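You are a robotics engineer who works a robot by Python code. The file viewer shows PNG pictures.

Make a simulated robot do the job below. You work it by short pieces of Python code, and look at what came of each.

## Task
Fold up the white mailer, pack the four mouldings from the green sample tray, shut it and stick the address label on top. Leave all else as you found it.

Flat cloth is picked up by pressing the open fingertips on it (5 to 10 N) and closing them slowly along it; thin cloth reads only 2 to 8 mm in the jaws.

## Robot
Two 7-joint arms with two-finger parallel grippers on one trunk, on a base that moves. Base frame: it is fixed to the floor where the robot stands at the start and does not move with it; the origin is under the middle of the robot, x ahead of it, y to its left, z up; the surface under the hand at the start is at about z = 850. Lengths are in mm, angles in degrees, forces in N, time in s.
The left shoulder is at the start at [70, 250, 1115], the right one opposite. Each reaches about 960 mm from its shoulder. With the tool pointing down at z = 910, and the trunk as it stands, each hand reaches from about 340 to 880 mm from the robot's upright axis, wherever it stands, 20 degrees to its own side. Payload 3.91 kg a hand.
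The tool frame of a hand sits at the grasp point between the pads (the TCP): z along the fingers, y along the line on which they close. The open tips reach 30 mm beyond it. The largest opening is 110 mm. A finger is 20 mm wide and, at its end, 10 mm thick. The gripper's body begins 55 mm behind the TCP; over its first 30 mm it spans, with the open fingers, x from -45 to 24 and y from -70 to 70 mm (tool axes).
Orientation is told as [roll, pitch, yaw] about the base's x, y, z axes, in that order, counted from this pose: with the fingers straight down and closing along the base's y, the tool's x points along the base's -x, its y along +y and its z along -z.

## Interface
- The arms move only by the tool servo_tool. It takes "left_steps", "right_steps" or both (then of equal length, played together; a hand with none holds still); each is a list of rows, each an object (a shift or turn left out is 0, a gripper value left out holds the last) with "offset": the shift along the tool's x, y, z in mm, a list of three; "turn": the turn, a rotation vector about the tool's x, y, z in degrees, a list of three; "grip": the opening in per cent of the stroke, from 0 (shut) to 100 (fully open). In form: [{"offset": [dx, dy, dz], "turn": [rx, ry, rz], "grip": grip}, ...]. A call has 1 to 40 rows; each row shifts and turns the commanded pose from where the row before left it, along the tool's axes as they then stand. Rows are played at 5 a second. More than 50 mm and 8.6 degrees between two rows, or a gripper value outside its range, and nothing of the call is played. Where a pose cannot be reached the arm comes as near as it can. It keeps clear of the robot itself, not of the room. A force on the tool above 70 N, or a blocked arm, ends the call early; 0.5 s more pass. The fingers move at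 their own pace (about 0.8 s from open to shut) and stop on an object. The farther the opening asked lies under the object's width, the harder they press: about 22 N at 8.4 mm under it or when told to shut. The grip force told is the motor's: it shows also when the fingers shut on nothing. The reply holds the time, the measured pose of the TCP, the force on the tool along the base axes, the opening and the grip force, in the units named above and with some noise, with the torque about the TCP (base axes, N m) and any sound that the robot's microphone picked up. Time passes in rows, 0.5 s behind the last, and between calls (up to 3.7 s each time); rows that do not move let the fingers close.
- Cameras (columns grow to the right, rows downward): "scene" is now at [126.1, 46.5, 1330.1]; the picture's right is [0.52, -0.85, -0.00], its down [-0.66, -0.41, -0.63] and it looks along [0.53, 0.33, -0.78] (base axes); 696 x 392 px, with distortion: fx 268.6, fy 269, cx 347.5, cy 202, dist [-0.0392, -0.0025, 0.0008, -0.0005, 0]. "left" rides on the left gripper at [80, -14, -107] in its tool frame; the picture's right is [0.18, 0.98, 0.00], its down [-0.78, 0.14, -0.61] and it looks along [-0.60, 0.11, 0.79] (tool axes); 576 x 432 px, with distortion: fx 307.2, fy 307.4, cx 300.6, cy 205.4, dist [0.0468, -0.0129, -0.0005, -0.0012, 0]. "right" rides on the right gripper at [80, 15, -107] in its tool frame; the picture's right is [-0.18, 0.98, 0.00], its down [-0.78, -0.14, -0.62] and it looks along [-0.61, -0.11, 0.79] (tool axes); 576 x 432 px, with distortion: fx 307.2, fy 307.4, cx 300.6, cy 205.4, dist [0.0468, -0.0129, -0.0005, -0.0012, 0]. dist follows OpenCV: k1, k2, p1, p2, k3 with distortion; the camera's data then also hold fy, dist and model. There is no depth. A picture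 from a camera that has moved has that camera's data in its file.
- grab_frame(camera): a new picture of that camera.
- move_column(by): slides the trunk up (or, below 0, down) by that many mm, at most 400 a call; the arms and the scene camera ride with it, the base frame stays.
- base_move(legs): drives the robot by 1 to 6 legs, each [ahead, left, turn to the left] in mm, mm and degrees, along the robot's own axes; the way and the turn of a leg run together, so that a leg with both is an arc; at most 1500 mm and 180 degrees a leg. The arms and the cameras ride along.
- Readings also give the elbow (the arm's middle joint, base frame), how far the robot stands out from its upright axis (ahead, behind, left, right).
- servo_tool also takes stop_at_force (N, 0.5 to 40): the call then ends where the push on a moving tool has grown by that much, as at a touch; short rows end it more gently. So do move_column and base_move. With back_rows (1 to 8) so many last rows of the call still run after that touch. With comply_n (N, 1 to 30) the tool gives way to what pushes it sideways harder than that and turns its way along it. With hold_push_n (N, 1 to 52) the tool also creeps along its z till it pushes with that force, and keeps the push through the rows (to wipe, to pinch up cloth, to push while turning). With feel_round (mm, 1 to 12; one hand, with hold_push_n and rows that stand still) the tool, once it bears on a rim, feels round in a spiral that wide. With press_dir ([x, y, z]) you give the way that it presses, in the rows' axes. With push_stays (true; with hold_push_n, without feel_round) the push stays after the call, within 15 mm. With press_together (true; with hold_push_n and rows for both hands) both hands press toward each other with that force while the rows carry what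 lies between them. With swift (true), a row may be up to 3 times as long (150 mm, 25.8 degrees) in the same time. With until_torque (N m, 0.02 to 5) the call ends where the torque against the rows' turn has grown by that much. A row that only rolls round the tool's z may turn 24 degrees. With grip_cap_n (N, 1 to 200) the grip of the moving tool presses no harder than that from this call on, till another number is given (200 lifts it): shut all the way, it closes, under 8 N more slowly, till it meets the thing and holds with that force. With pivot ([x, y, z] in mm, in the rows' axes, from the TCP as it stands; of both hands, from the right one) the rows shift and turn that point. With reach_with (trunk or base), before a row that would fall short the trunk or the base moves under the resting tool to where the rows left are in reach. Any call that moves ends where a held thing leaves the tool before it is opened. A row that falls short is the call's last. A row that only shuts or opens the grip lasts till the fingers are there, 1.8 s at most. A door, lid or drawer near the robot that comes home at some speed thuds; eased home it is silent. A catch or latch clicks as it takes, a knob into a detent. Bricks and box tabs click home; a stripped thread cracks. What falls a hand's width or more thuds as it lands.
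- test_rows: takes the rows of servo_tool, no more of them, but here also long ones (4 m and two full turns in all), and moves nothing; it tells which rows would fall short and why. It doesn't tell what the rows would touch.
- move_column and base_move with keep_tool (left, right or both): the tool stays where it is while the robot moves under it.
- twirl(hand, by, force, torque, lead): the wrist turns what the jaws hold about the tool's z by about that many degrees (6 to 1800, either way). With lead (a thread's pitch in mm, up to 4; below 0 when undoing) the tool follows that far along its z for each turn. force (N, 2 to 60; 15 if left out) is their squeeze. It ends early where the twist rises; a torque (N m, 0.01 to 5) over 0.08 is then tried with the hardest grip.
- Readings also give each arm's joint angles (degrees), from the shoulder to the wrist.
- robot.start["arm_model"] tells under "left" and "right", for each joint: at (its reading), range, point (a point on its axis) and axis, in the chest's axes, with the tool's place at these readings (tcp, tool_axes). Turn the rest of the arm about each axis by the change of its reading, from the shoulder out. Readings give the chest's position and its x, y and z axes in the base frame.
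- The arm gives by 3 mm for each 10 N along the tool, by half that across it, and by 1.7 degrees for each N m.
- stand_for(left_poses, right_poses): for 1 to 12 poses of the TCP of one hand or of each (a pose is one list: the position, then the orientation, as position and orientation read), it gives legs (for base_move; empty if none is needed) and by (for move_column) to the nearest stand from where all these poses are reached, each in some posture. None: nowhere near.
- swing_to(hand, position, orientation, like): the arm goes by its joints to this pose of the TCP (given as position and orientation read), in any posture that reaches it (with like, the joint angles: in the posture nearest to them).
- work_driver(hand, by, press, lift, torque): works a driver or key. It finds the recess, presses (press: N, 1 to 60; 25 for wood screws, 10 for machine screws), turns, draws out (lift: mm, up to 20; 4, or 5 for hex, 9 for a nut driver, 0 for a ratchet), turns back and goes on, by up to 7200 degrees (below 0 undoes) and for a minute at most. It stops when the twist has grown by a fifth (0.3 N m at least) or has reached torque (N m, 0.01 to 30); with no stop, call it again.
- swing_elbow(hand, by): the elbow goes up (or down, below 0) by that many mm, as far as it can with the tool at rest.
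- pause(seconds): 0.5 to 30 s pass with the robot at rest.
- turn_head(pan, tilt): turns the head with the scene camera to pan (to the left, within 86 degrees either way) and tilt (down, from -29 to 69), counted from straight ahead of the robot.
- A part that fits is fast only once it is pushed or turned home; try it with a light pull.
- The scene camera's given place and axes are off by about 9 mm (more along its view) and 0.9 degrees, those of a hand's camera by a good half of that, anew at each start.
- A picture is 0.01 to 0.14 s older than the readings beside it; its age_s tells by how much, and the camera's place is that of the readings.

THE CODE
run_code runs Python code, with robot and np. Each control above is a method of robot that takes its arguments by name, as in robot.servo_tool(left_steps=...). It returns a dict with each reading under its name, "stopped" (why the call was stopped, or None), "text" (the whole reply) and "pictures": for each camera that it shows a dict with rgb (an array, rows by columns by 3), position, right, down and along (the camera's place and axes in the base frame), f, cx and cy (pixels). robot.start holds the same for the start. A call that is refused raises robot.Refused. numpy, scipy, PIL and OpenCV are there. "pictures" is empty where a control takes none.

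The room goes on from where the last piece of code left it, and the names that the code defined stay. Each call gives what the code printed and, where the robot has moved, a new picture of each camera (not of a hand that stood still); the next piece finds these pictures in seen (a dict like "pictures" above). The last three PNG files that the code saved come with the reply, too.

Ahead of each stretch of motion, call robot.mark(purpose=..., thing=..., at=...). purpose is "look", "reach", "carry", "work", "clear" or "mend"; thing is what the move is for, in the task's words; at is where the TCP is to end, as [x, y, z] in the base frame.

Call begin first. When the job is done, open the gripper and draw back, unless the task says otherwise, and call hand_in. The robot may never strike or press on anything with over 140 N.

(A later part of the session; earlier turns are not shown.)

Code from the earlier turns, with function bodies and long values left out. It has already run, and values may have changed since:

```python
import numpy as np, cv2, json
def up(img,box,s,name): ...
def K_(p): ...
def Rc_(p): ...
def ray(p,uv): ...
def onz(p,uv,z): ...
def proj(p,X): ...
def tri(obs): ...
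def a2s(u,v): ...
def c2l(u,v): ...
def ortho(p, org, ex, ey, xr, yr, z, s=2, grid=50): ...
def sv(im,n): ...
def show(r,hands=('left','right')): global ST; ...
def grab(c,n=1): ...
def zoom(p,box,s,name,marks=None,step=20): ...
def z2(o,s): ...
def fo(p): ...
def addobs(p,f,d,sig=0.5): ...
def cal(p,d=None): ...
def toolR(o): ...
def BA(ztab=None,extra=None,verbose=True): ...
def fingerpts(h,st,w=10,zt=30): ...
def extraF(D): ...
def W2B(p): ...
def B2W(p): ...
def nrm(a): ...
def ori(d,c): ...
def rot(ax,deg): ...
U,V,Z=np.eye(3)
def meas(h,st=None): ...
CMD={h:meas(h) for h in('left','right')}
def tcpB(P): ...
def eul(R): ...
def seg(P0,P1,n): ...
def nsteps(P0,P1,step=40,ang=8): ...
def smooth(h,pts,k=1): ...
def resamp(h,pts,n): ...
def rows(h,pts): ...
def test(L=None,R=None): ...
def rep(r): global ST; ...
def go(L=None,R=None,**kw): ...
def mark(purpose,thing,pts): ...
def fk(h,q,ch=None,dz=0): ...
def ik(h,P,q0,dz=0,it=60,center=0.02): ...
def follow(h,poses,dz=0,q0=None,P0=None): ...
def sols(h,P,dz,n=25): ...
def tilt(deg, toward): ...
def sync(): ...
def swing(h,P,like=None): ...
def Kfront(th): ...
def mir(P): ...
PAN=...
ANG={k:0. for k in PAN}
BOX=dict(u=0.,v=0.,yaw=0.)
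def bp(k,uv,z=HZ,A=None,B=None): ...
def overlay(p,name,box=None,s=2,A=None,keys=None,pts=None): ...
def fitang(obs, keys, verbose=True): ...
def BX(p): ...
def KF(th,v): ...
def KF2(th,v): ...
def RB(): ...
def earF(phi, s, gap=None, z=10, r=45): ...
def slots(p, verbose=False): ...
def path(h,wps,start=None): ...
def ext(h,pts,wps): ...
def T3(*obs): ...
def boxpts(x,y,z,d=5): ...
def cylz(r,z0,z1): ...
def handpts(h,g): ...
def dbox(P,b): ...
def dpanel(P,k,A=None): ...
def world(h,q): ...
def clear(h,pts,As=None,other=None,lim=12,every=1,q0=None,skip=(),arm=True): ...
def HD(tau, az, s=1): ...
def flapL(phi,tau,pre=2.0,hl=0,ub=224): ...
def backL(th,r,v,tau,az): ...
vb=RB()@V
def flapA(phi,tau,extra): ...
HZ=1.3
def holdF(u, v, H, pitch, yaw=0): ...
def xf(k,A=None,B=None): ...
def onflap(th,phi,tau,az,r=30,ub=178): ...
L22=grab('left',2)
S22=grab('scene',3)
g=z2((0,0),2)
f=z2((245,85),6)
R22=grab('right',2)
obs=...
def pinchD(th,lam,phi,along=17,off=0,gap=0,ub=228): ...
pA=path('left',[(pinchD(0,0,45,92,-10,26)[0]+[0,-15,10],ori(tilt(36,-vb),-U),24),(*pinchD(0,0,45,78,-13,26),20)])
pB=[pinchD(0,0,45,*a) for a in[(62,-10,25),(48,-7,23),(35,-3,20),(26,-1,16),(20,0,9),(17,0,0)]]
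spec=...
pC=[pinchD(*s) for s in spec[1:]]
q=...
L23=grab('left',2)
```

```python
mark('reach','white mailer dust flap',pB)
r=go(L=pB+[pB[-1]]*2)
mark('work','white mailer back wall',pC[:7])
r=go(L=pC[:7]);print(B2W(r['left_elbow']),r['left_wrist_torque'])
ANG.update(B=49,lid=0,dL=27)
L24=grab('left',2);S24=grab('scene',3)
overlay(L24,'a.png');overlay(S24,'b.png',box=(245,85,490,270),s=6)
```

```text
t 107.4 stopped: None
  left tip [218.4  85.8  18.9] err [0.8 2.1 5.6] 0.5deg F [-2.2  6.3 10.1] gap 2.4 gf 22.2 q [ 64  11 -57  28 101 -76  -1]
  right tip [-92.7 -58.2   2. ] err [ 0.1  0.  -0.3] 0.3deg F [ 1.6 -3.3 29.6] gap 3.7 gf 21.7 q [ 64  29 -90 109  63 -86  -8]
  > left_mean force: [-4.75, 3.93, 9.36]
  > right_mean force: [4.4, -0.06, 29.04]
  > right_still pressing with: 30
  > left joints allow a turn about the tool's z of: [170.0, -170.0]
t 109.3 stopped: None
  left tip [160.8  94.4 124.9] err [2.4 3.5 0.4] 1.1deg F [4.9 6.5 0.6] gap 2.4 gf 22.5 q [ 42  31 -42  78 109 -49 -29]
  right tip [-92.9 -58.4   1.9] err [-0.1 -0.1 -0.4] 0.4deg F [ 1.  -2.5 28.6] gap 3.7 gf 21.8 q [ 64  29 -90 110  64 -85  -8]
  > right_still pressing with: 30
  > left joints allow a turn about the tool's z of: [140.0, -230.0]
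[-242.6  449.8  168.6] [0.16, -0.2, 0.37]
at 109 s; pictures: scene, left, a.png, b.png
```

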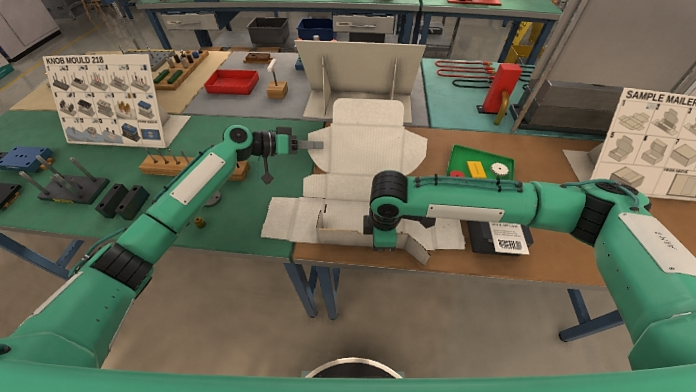

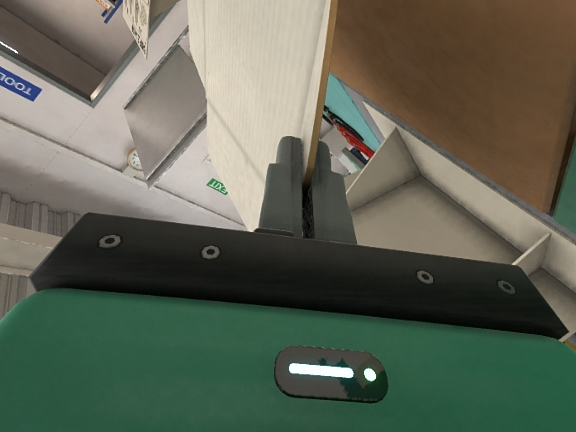

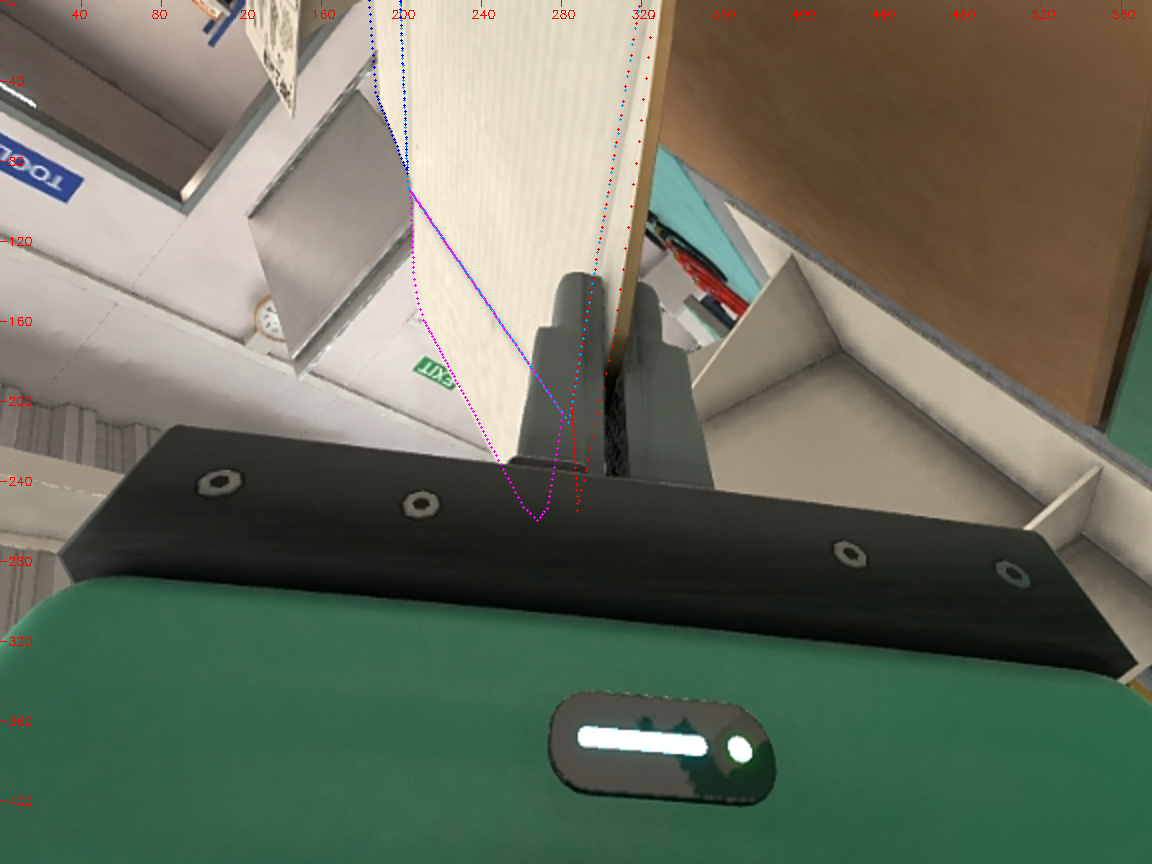

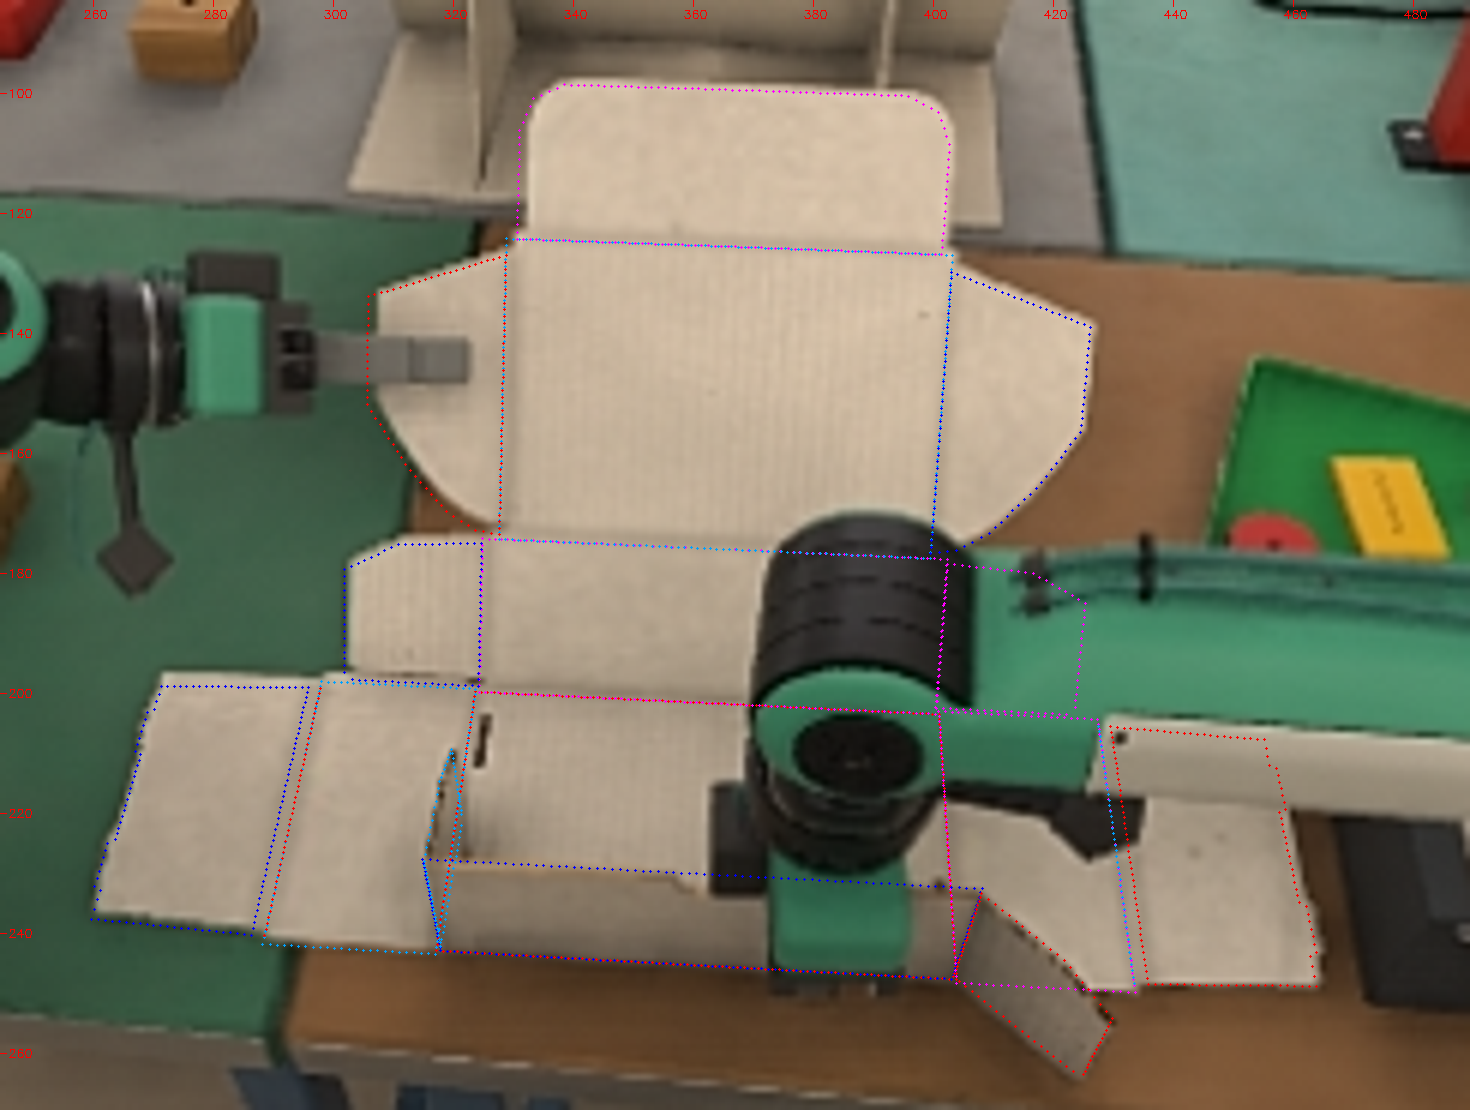

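```python
spec2=[(56,56,23),(63,63,19),(70,70,15),(77,77,11),(84,84,7),(91,90,4),(98,94,1),(106,97,0),(114,99,0),(122,100,0),(130,100,0),(138,100,0)]
pC=[pinchD(*s,along=21.5) for s in spec2]
mark('work','white mailer back wall',pC)
r=go(L=pC[:6]);print(B2W(r['left_elbow']),r['left_wrist_torque'])
r=go(L=pC[6:],stop_at_force=20);print(B2W(r['left_elbow']),r['left_wrist_torque'])
ANG.update(B=138,lid=-38,dL=0)
L25=grab('left',2);S25=grab('scene',3);R25=grab('right',2)
overlay(L25,'a.png');overlay(S25,'b.png',box=(245,85,490,270),s=6);overlay(R25,'c.png')
```

```text
t 111.0 stopped: None
  left tip [ 60.9 105.1 158.7] err [1.5 1.2 0.9] 0.8deg F [2.9 4.2 1.5] gap 2.4 gf 21.8 q [ 30  29 -27  82 124 -70 -82]
  right tip [-93.4 -58.3   1.9] err [-0.6 -0.1 -0.4] 0.5deg F [ 0.4 -3.9 29.4] gap 3.6 gf 21.8 q [ 64  29 -90 110  64 -86  -8]
  > right_still pressing with: 30
  > left joints allow a turn about the tool's z of: [100.0, -270.0]
[-292.5  437.6  118.2] [-0.1, -0.22, 0.21]
t 114.2 stopped: None
  left tip [ -8.5 110.4 138.6] err [-0.8  1.9  6.9] 1.4deg F [-2.2  7.4 15. ] gap 4.8 gf 22.3 q [ 22  31 -25  90 124 -72 -93]
  right tip [-93.1 -57.3   2.3] err [-0.3  0.9 -0. ] 0.4deg F [ 1.7 -2.9 29.5] gap 3.7 gf 22.5 q [ 64  29 -90 109  64 -85  -8]
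  > right_still pressing with: 30
  > left joints allow a turn about the tool's z of: [90.0, -290.0]
[-344.6  453.5   98.5] [0.14, -0.46, 0.14]
at 114 s; pictures: scene, left, a.png, b.png, c.png
```

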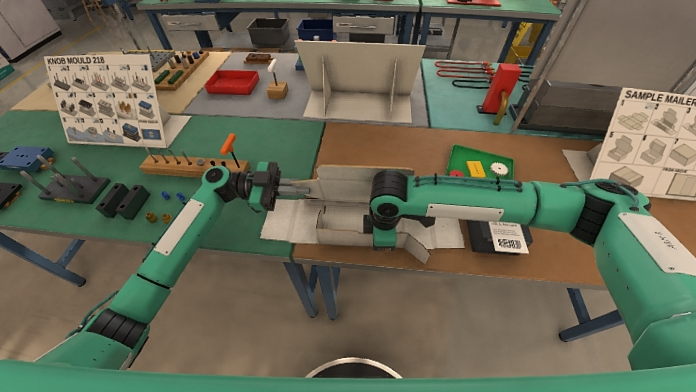

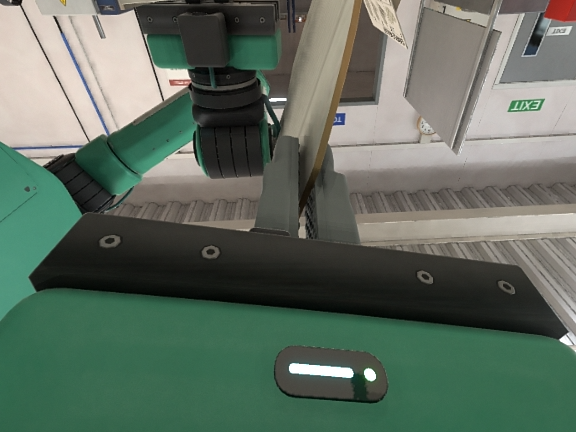

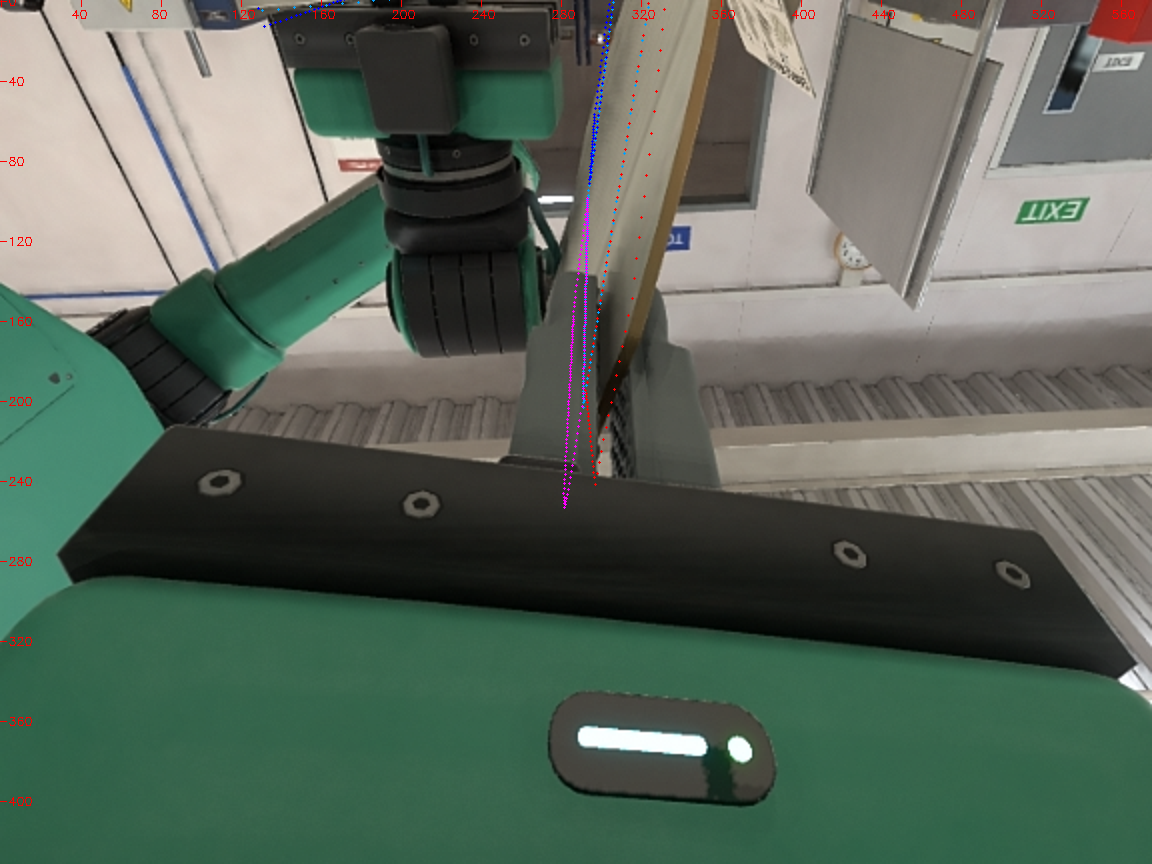

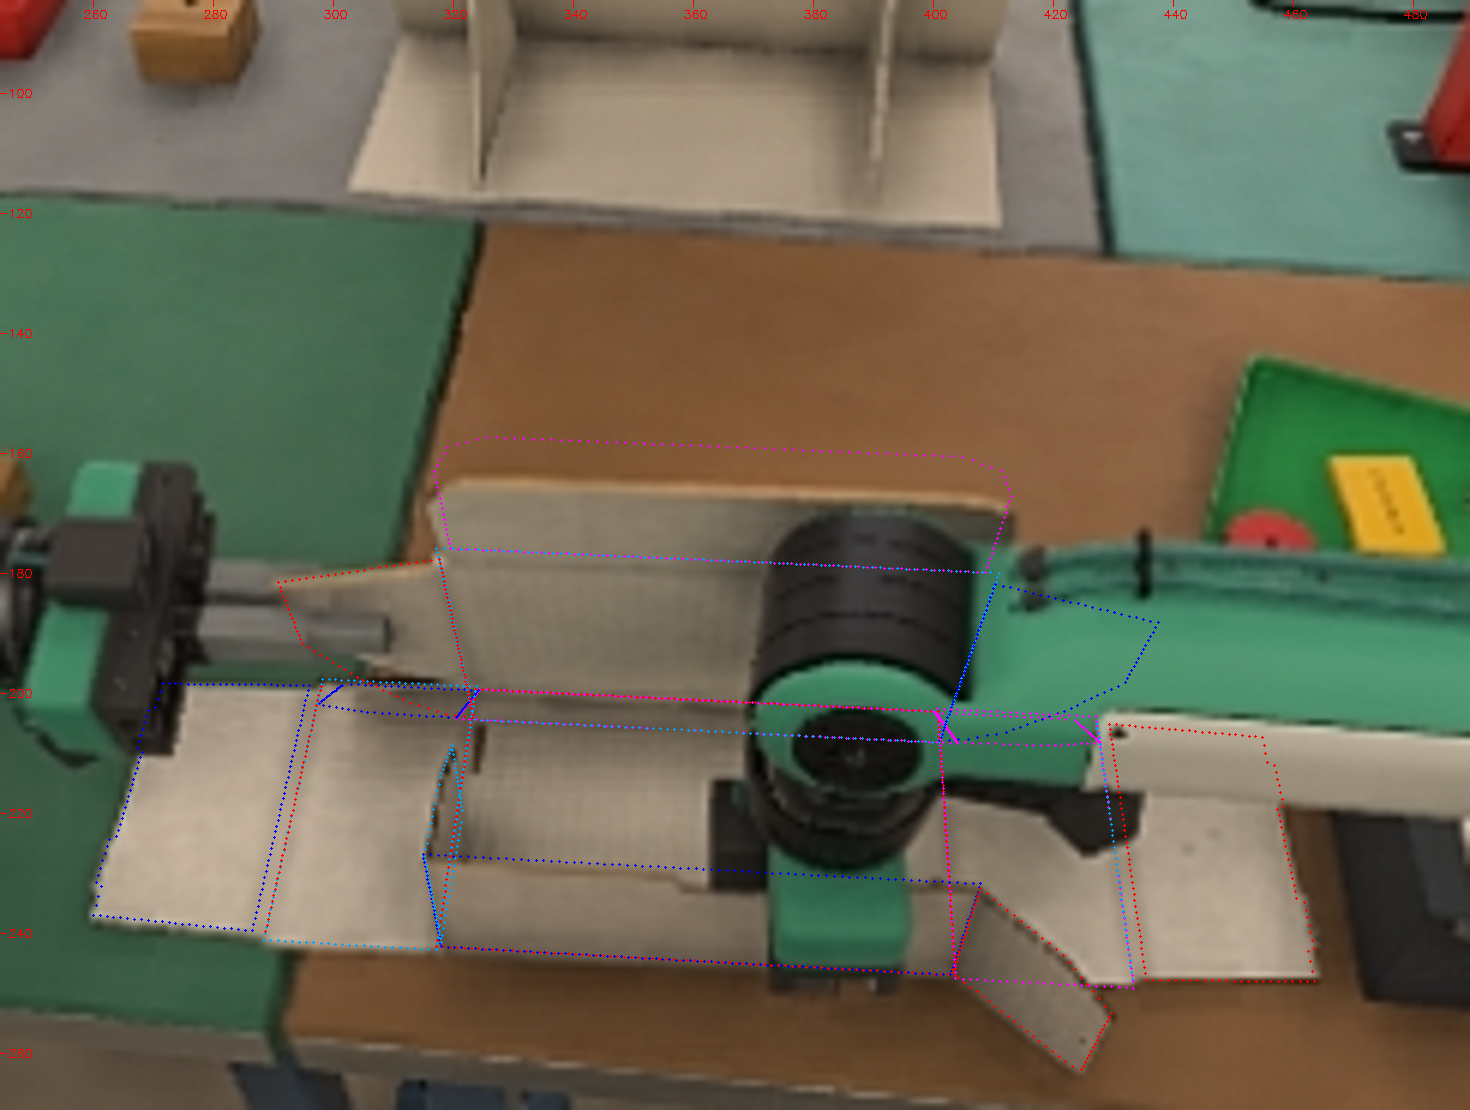

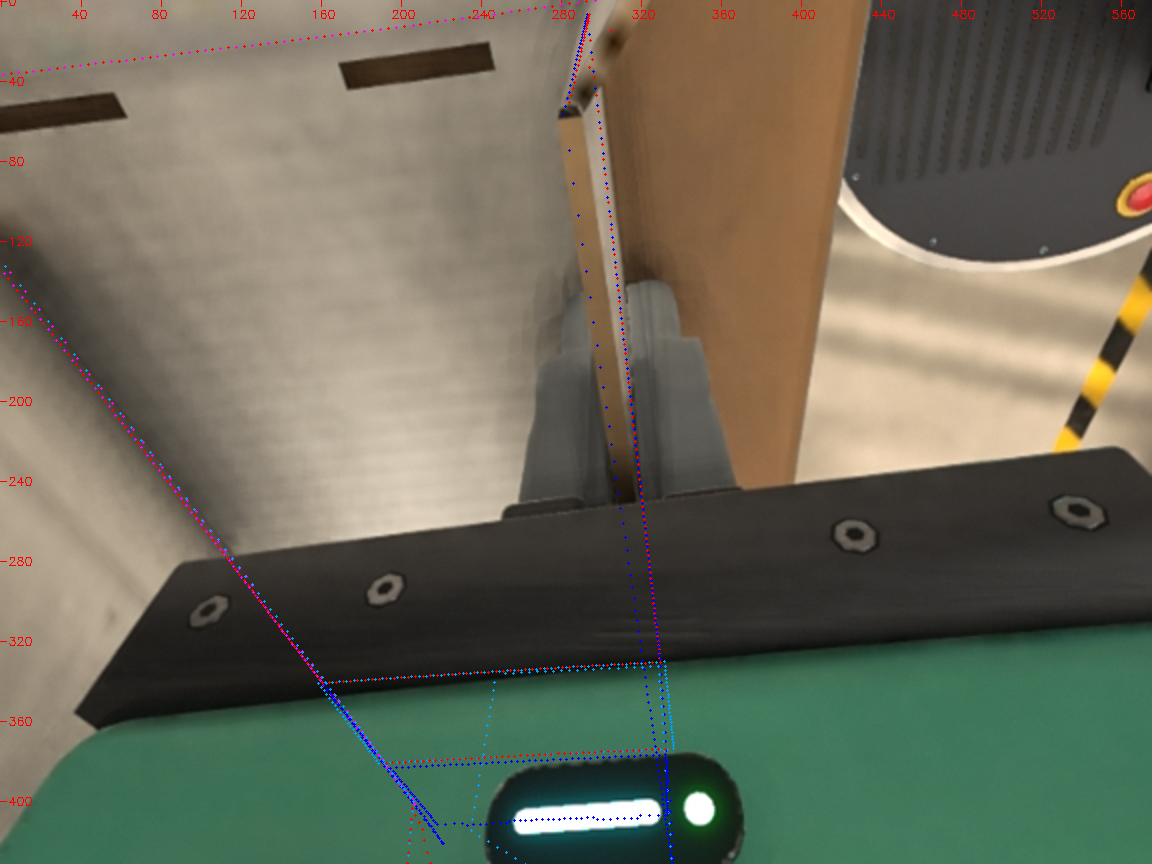

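```python
r=robot.pause(seconds=8);rep(r)
S26=grab('scene',5);L26=grab('left',2);R26=grab('right',2)
zoom(S26,(280,150,430,225),10,'b.png');overlay(R26,'c.png',box=(0,0,200,360),s=3);overlay(L26,'a.png',box=(240,0,400,240),s=4)
```

```text
t 122.2 stopped: None
  left tip [ -8.2 110.3 138.6] err [-0.6  1.9  6.9] 1.4deg F [-3.4  6.6 14.7] gap 4.8 gf 21.6 q [ 22  31 -25  90 124 -72 -93]
  right tip [-93.1 -57.4   2.3] err [-0.3  0.9 -0. ] 0.5deg F [-0.1 -3.5 30. ] gap 3.7 gf 22.0 q [ 64  29 -90 109  64 -85  -8]
  > left_mean force: [-5.9, 4.77, 15.48]
  > right_mean force: [1.54, -3.35, 29.7]
  > right_still pressing with: 30
at 122 s; pictures: scene, b.png, c.png, a.png
```

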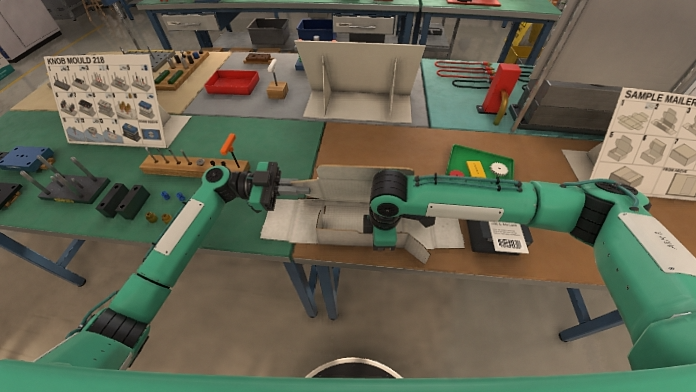

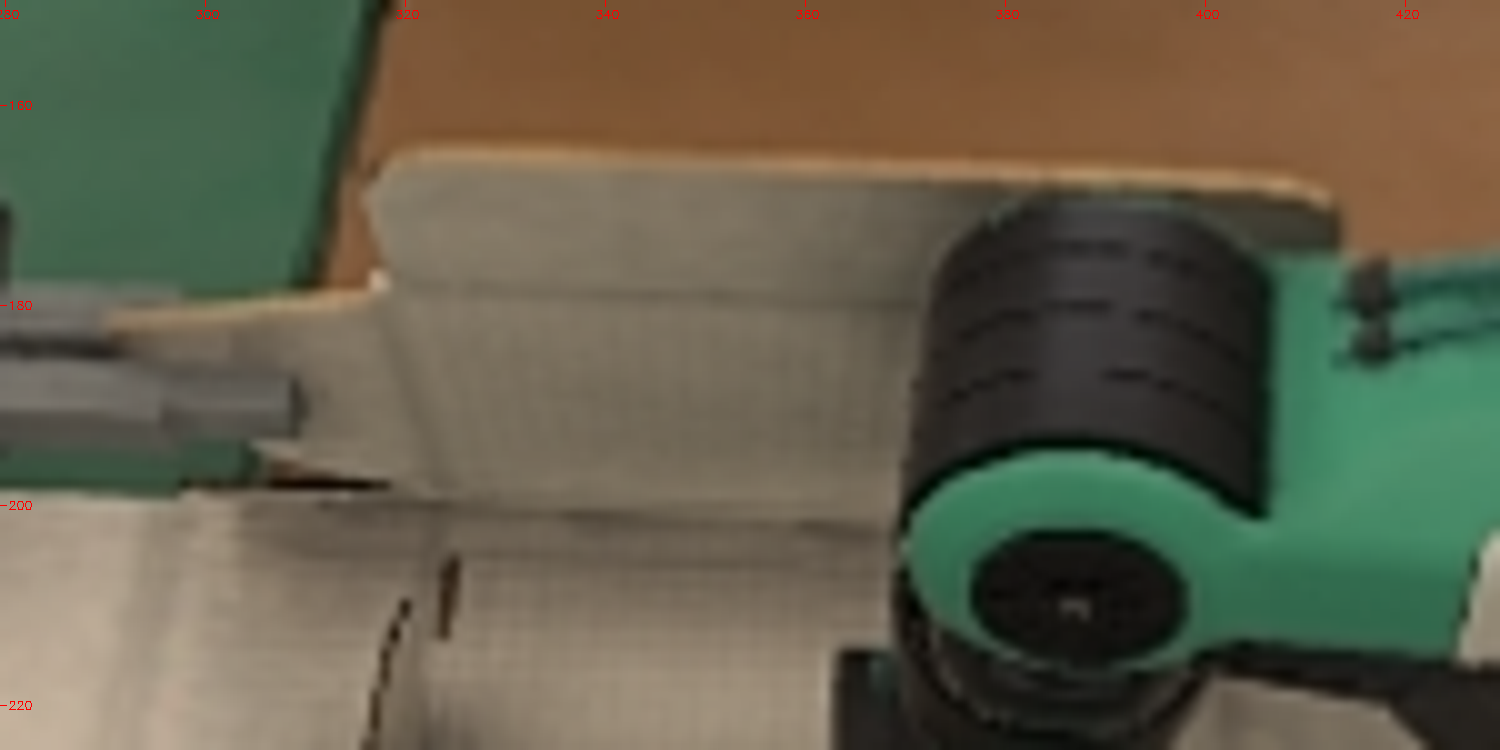

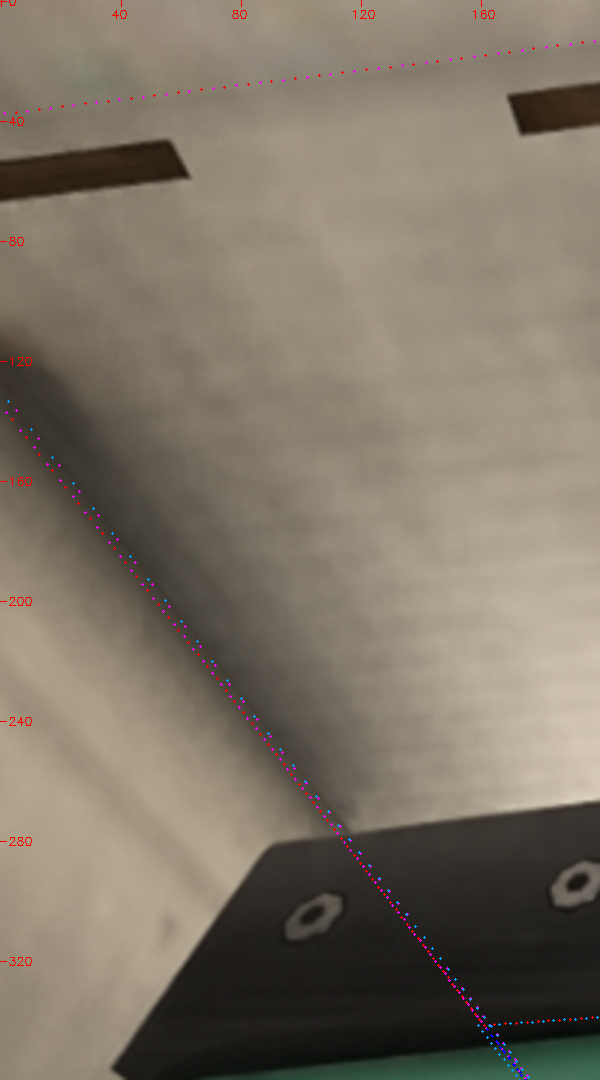

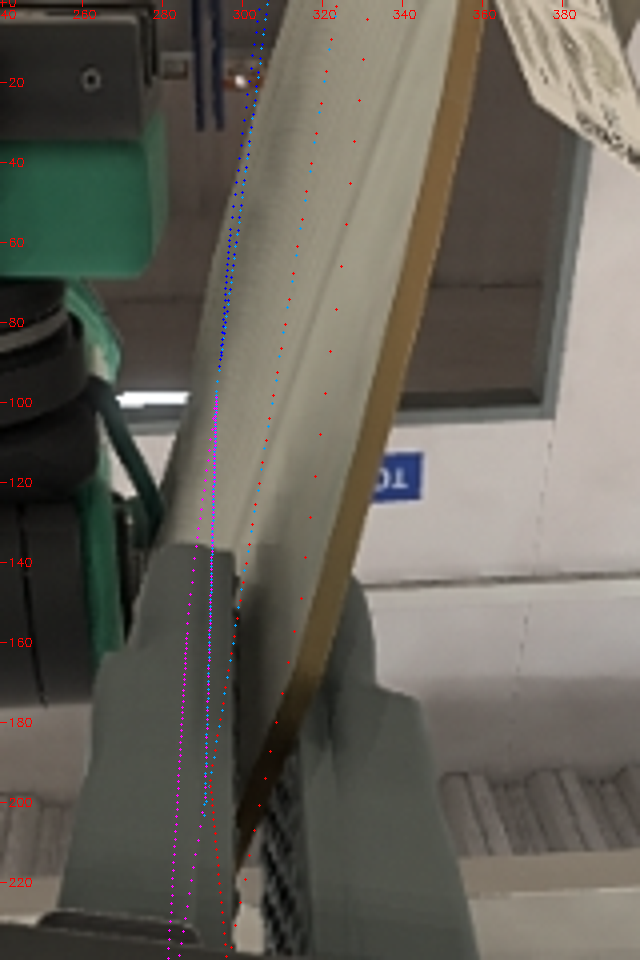

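```python
pL=path('left',[(CMD['left'][0]+[-3,1,-12],None,0,3)])
r=go(L=pL,stop_at_force=15)
r=robot.pause(seconds=20);rep(r)
S27=grab('scene',5);zoom(S27,(280,150,430,225),10,'b.png');L27=grab('left',2)
```

```text
t 123.6 stopped: None
  left tip [-13.2 111.1 127.4] err [-2.5  1.6  7.7] 0.8deg F [-7.5  5.6 20.8] gap 2.4 gf 22.6 q [ 22  31 -25  89 125 -73 -94]
  right tip [-93.1 -57.4   2.3] err [-0.3  0.9 -0. ] 0.4deg F [ 1.2 -3.3 29.3] gap 3.7 gf 21.7 q [ 64  29 -90 109  64 -85  -8]
  > right_still pressing with: 30
  > left joints allow a turn about the tool's z of: [80.0, -290.0]
t 143.7 stopped: None
  left tip [-12.6 110.2 125.8] err [-1.9  0.8  6.1] 0.7deg F [-6.4  5.  16.4] gap 2.4 gf 21.3 q [ 22  31 -25  89 125 -73 -94]
  right tip [-93.  -57.3   2.2] err [-0.2  0.9 -0.1] 0.5deg F [ 1.2 -2.5 29.7] gap 3.7 gf 21.8 q [ 64  29 -90 109  64 -85  -8]
  > left_mean force: [-7.93, 1.14, 16.8]
  > right_mean force: [1.7, -2.27, 29.11]
  > right_still pressing with: 30
at 144 s; pictures: scene, left, b.png
```

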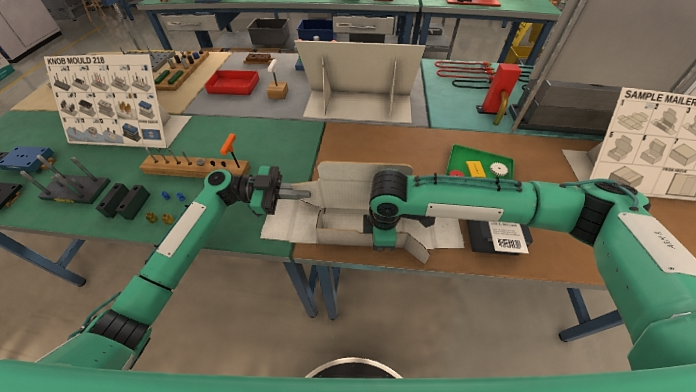

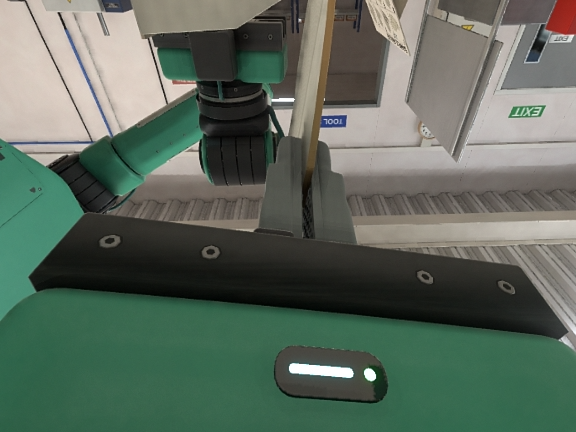

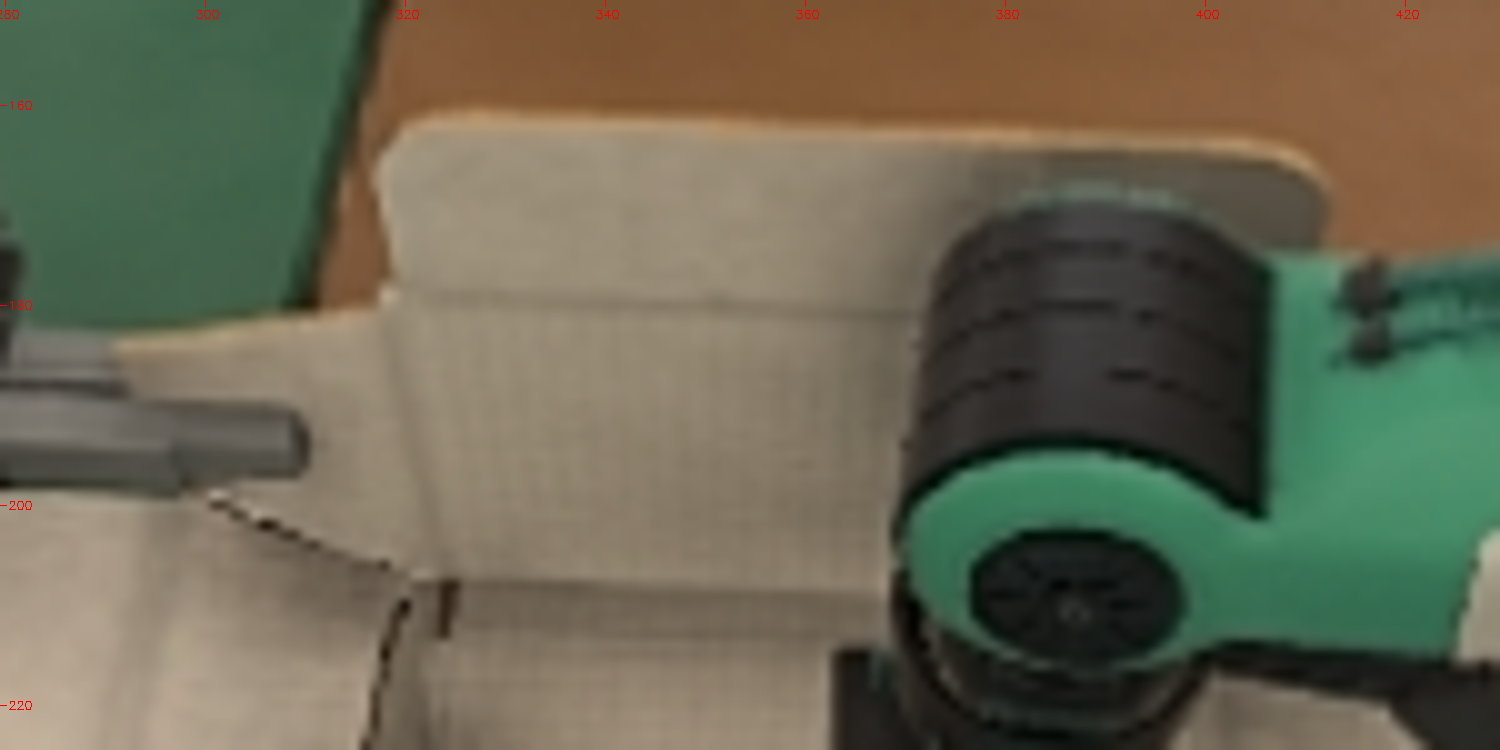

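```python
spec3=[(141,99,-4),(135,98,-11),(128,97,-17),(121,95,-18),(114,93,-14),(107,90,-8),(100,86,-1),(94,83,6)]
pC=[pinchD(*s,along=21.5) for s in spec3]
e=pC[-1]
pC+=[(e[0]+[3,0,0],e[1],20),(e[0]+[6,6,0],e[1],40)]
pC=ext('left',pC,[(e[0]+[-5,62,18],HD(72,-12)@np.eye(3),40,14)])
clear('left',pC,As=[dict(B=s[0],lid=s[1]-s[0],dL=s[2]) for s in spec3]+[dict(B=88,lid=-20,dL=5)]*12,skip=('dL',))
test(L=pC)
```

```text
0 [ -7. 108. 129.] q[ 25  30 -26  85 125 -77 -92] m38 e0 
1 [  2. 107. 136.] q[ 31  28 -29  79 125 -85 -92] m30 e0 body-key 15
2 [ 12. 106. 142.] q[ 36  26 -31  73 126 -92 -92] m23 e0 body-key 10, arm-key 9
3 [ 23. 105. 147.] q[ 38  25 -32  70 126 -94 -90] m21 e0 body-key 7, arm-key 3
4 [ 33. 105. 151.] q[ 37  25 -30  71 126 -90 -87] m25 e0 body-key 4, arm-key 2
5 [ 43. 105. 155.] q[ 35  26 -28  73 126 -85 -83] m30 e0 body-key 0, arm-key 6
6 [ 55. 104. 156.] q[ 33  27 -27  77 124 -77 -78] m38 e0 body-key 8, arm-key 16
7 [ 65. 103. 157.] q[ 30  28 -26  81 122 -69 -73] m42 e0 
8 [ 68. 103. 157.] q[ 30  27 -25  81 121 -70 -73] m43 e0 
9 [ 71. 109. 157.] q[ 31  27 -25  80 121 -71 -73] m43 e0 body-key 22
10 [ 68. 121. 161.] q[ 31  29 -25  83 119 -70 -71] m45 e0 
11 [ 66. 132. 164.] q[ 31  32 -25  85 117 -69 -69] m46 e0 
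12 [ 64. 143. 168.] q[ 31  34 -25  88 114 -69 -67] m46 e0 
13 [ 62. 154. 172.] q[ 31  36 -25  90 112 -68 -65] m47 e0 
14 [ 60. 165. 175.] q[ 32  39 -25  92 109 -68 -64] m47 e0 
15 every row is in reach
at 144 s; pictures: scene
```

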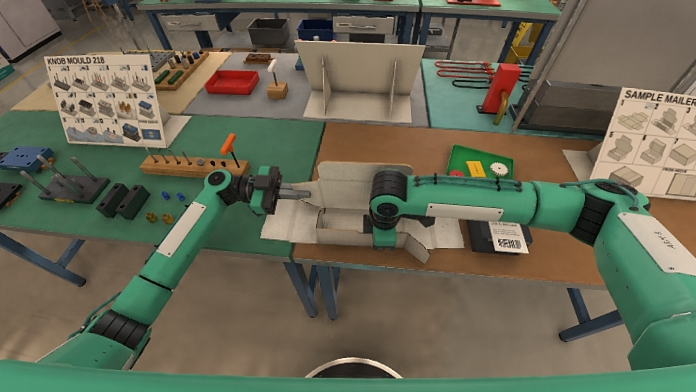

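```python
spec3=[(142,99,-7),(136,98,-10),(129,97,-7),(122,95,-3),(114,93,0),(107,90,3),(100,86,6),(94,83,9)]
pC=[pinchD(*s,along=21.5) for s in spec3]
e=pC[-1]
pD=[(e[0]+[3,0,0],e[1],20),(e[0]+[6,6,0],e[1],40)]
pD=ext('left',pD,[(e[0]+[-5,62,14],HD(72,-12),40,14)])
clear('left',pC+pD,As=[dict(B=s[0],lid=s[1]-s[0],dL=s[2]) for s in spec3]+[dict(B=88,lid=-20,dL=5)]*12,skip=('dL',),every=2)
mark('work','white mailer back wall',pC)
r=go(L=pC)
mark('clear','white mailer dust flap',pD)
r=go(L=pD)
ANG.update(B=86,lid=-28,dL=8)
L28=grab('left',2);S28=grab('scene',4)
overlay(L28,'a.png');overlay(S28,'b.png',box=(245,85,490,270),s=6)
```

```text
0 [ -7. 108. 128.] q[ 27  30 -28  83 125 -80 -93] m35 e0 
2 [  8. 107. 141.] q[ 29  28 -27  81 125 -81 -90] m34 e0 
4 [ 27. 106. 151.] q[ 28  28 -25  83 123 -75 -84] m40 e0 
6 [ 53. 104. 157.] q[ 28  28 -25  84 121 -69 -75] m43 e0 
8 [ 66. 103. 157.] q[ 28  27 -24  84 119 -67 -71] m45 e0 
10 [ 67. 121. 160.] q[ 29  30 -24  85 117 -67 -70] m47 e0 
12 [ 63. 143. 166.] q[ 30  34 -24  89 113 -67 -67] m48 e0 
14 [ 58. 165. 171.] q[ 31  38 -25  92 109 -68 -64] m47 e0 
t 145.7 stopped: None
  left tip [ 65.1 103.3 159.1] err [ 1.6 -0.1  1.7] 0.5deg F [-1.1  4.4 -0.3] gap 2.4 gf 22.3 q [ 29  30 -28  85 123 -64 -72]
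  right tip [-91.8 -58.4   3.2] err [ 1.  -0.1  0.9] 0.6deg F [ 0.4 -4.1 27.8] gap 3.4 gf 21.6 q [ 64  29 -90 110  64 -86  -8]
  > right_still pressing with: 30
  > left joints allow a turn about the tool's z of: [100.0, -270.0]
t 147.5 stopped: None
  left tip [ 58.6 165.1 172.4] err [ 0.1 -0.3  1. ] 0.4deg F [-0.7 -0.6  0. ] gap 44.2 gf 0.2 q [ 33  42 -31  94 114 -63 -66]
  right tip [-91.8 -58.5   3.2] err [ 1.  -0.2  0.9] 0.6deg F [ 0.2 -2.4 27.9] gap 3.4 gf 21.5 q [ 64  29 -90 109  64 -86  -8]
  > right_still pressing with: 30
  > left joints allow a turn about the tool's z of: [110.0, -260.0]
at 147 s; pictures: scene, left, a.png, b.png
```

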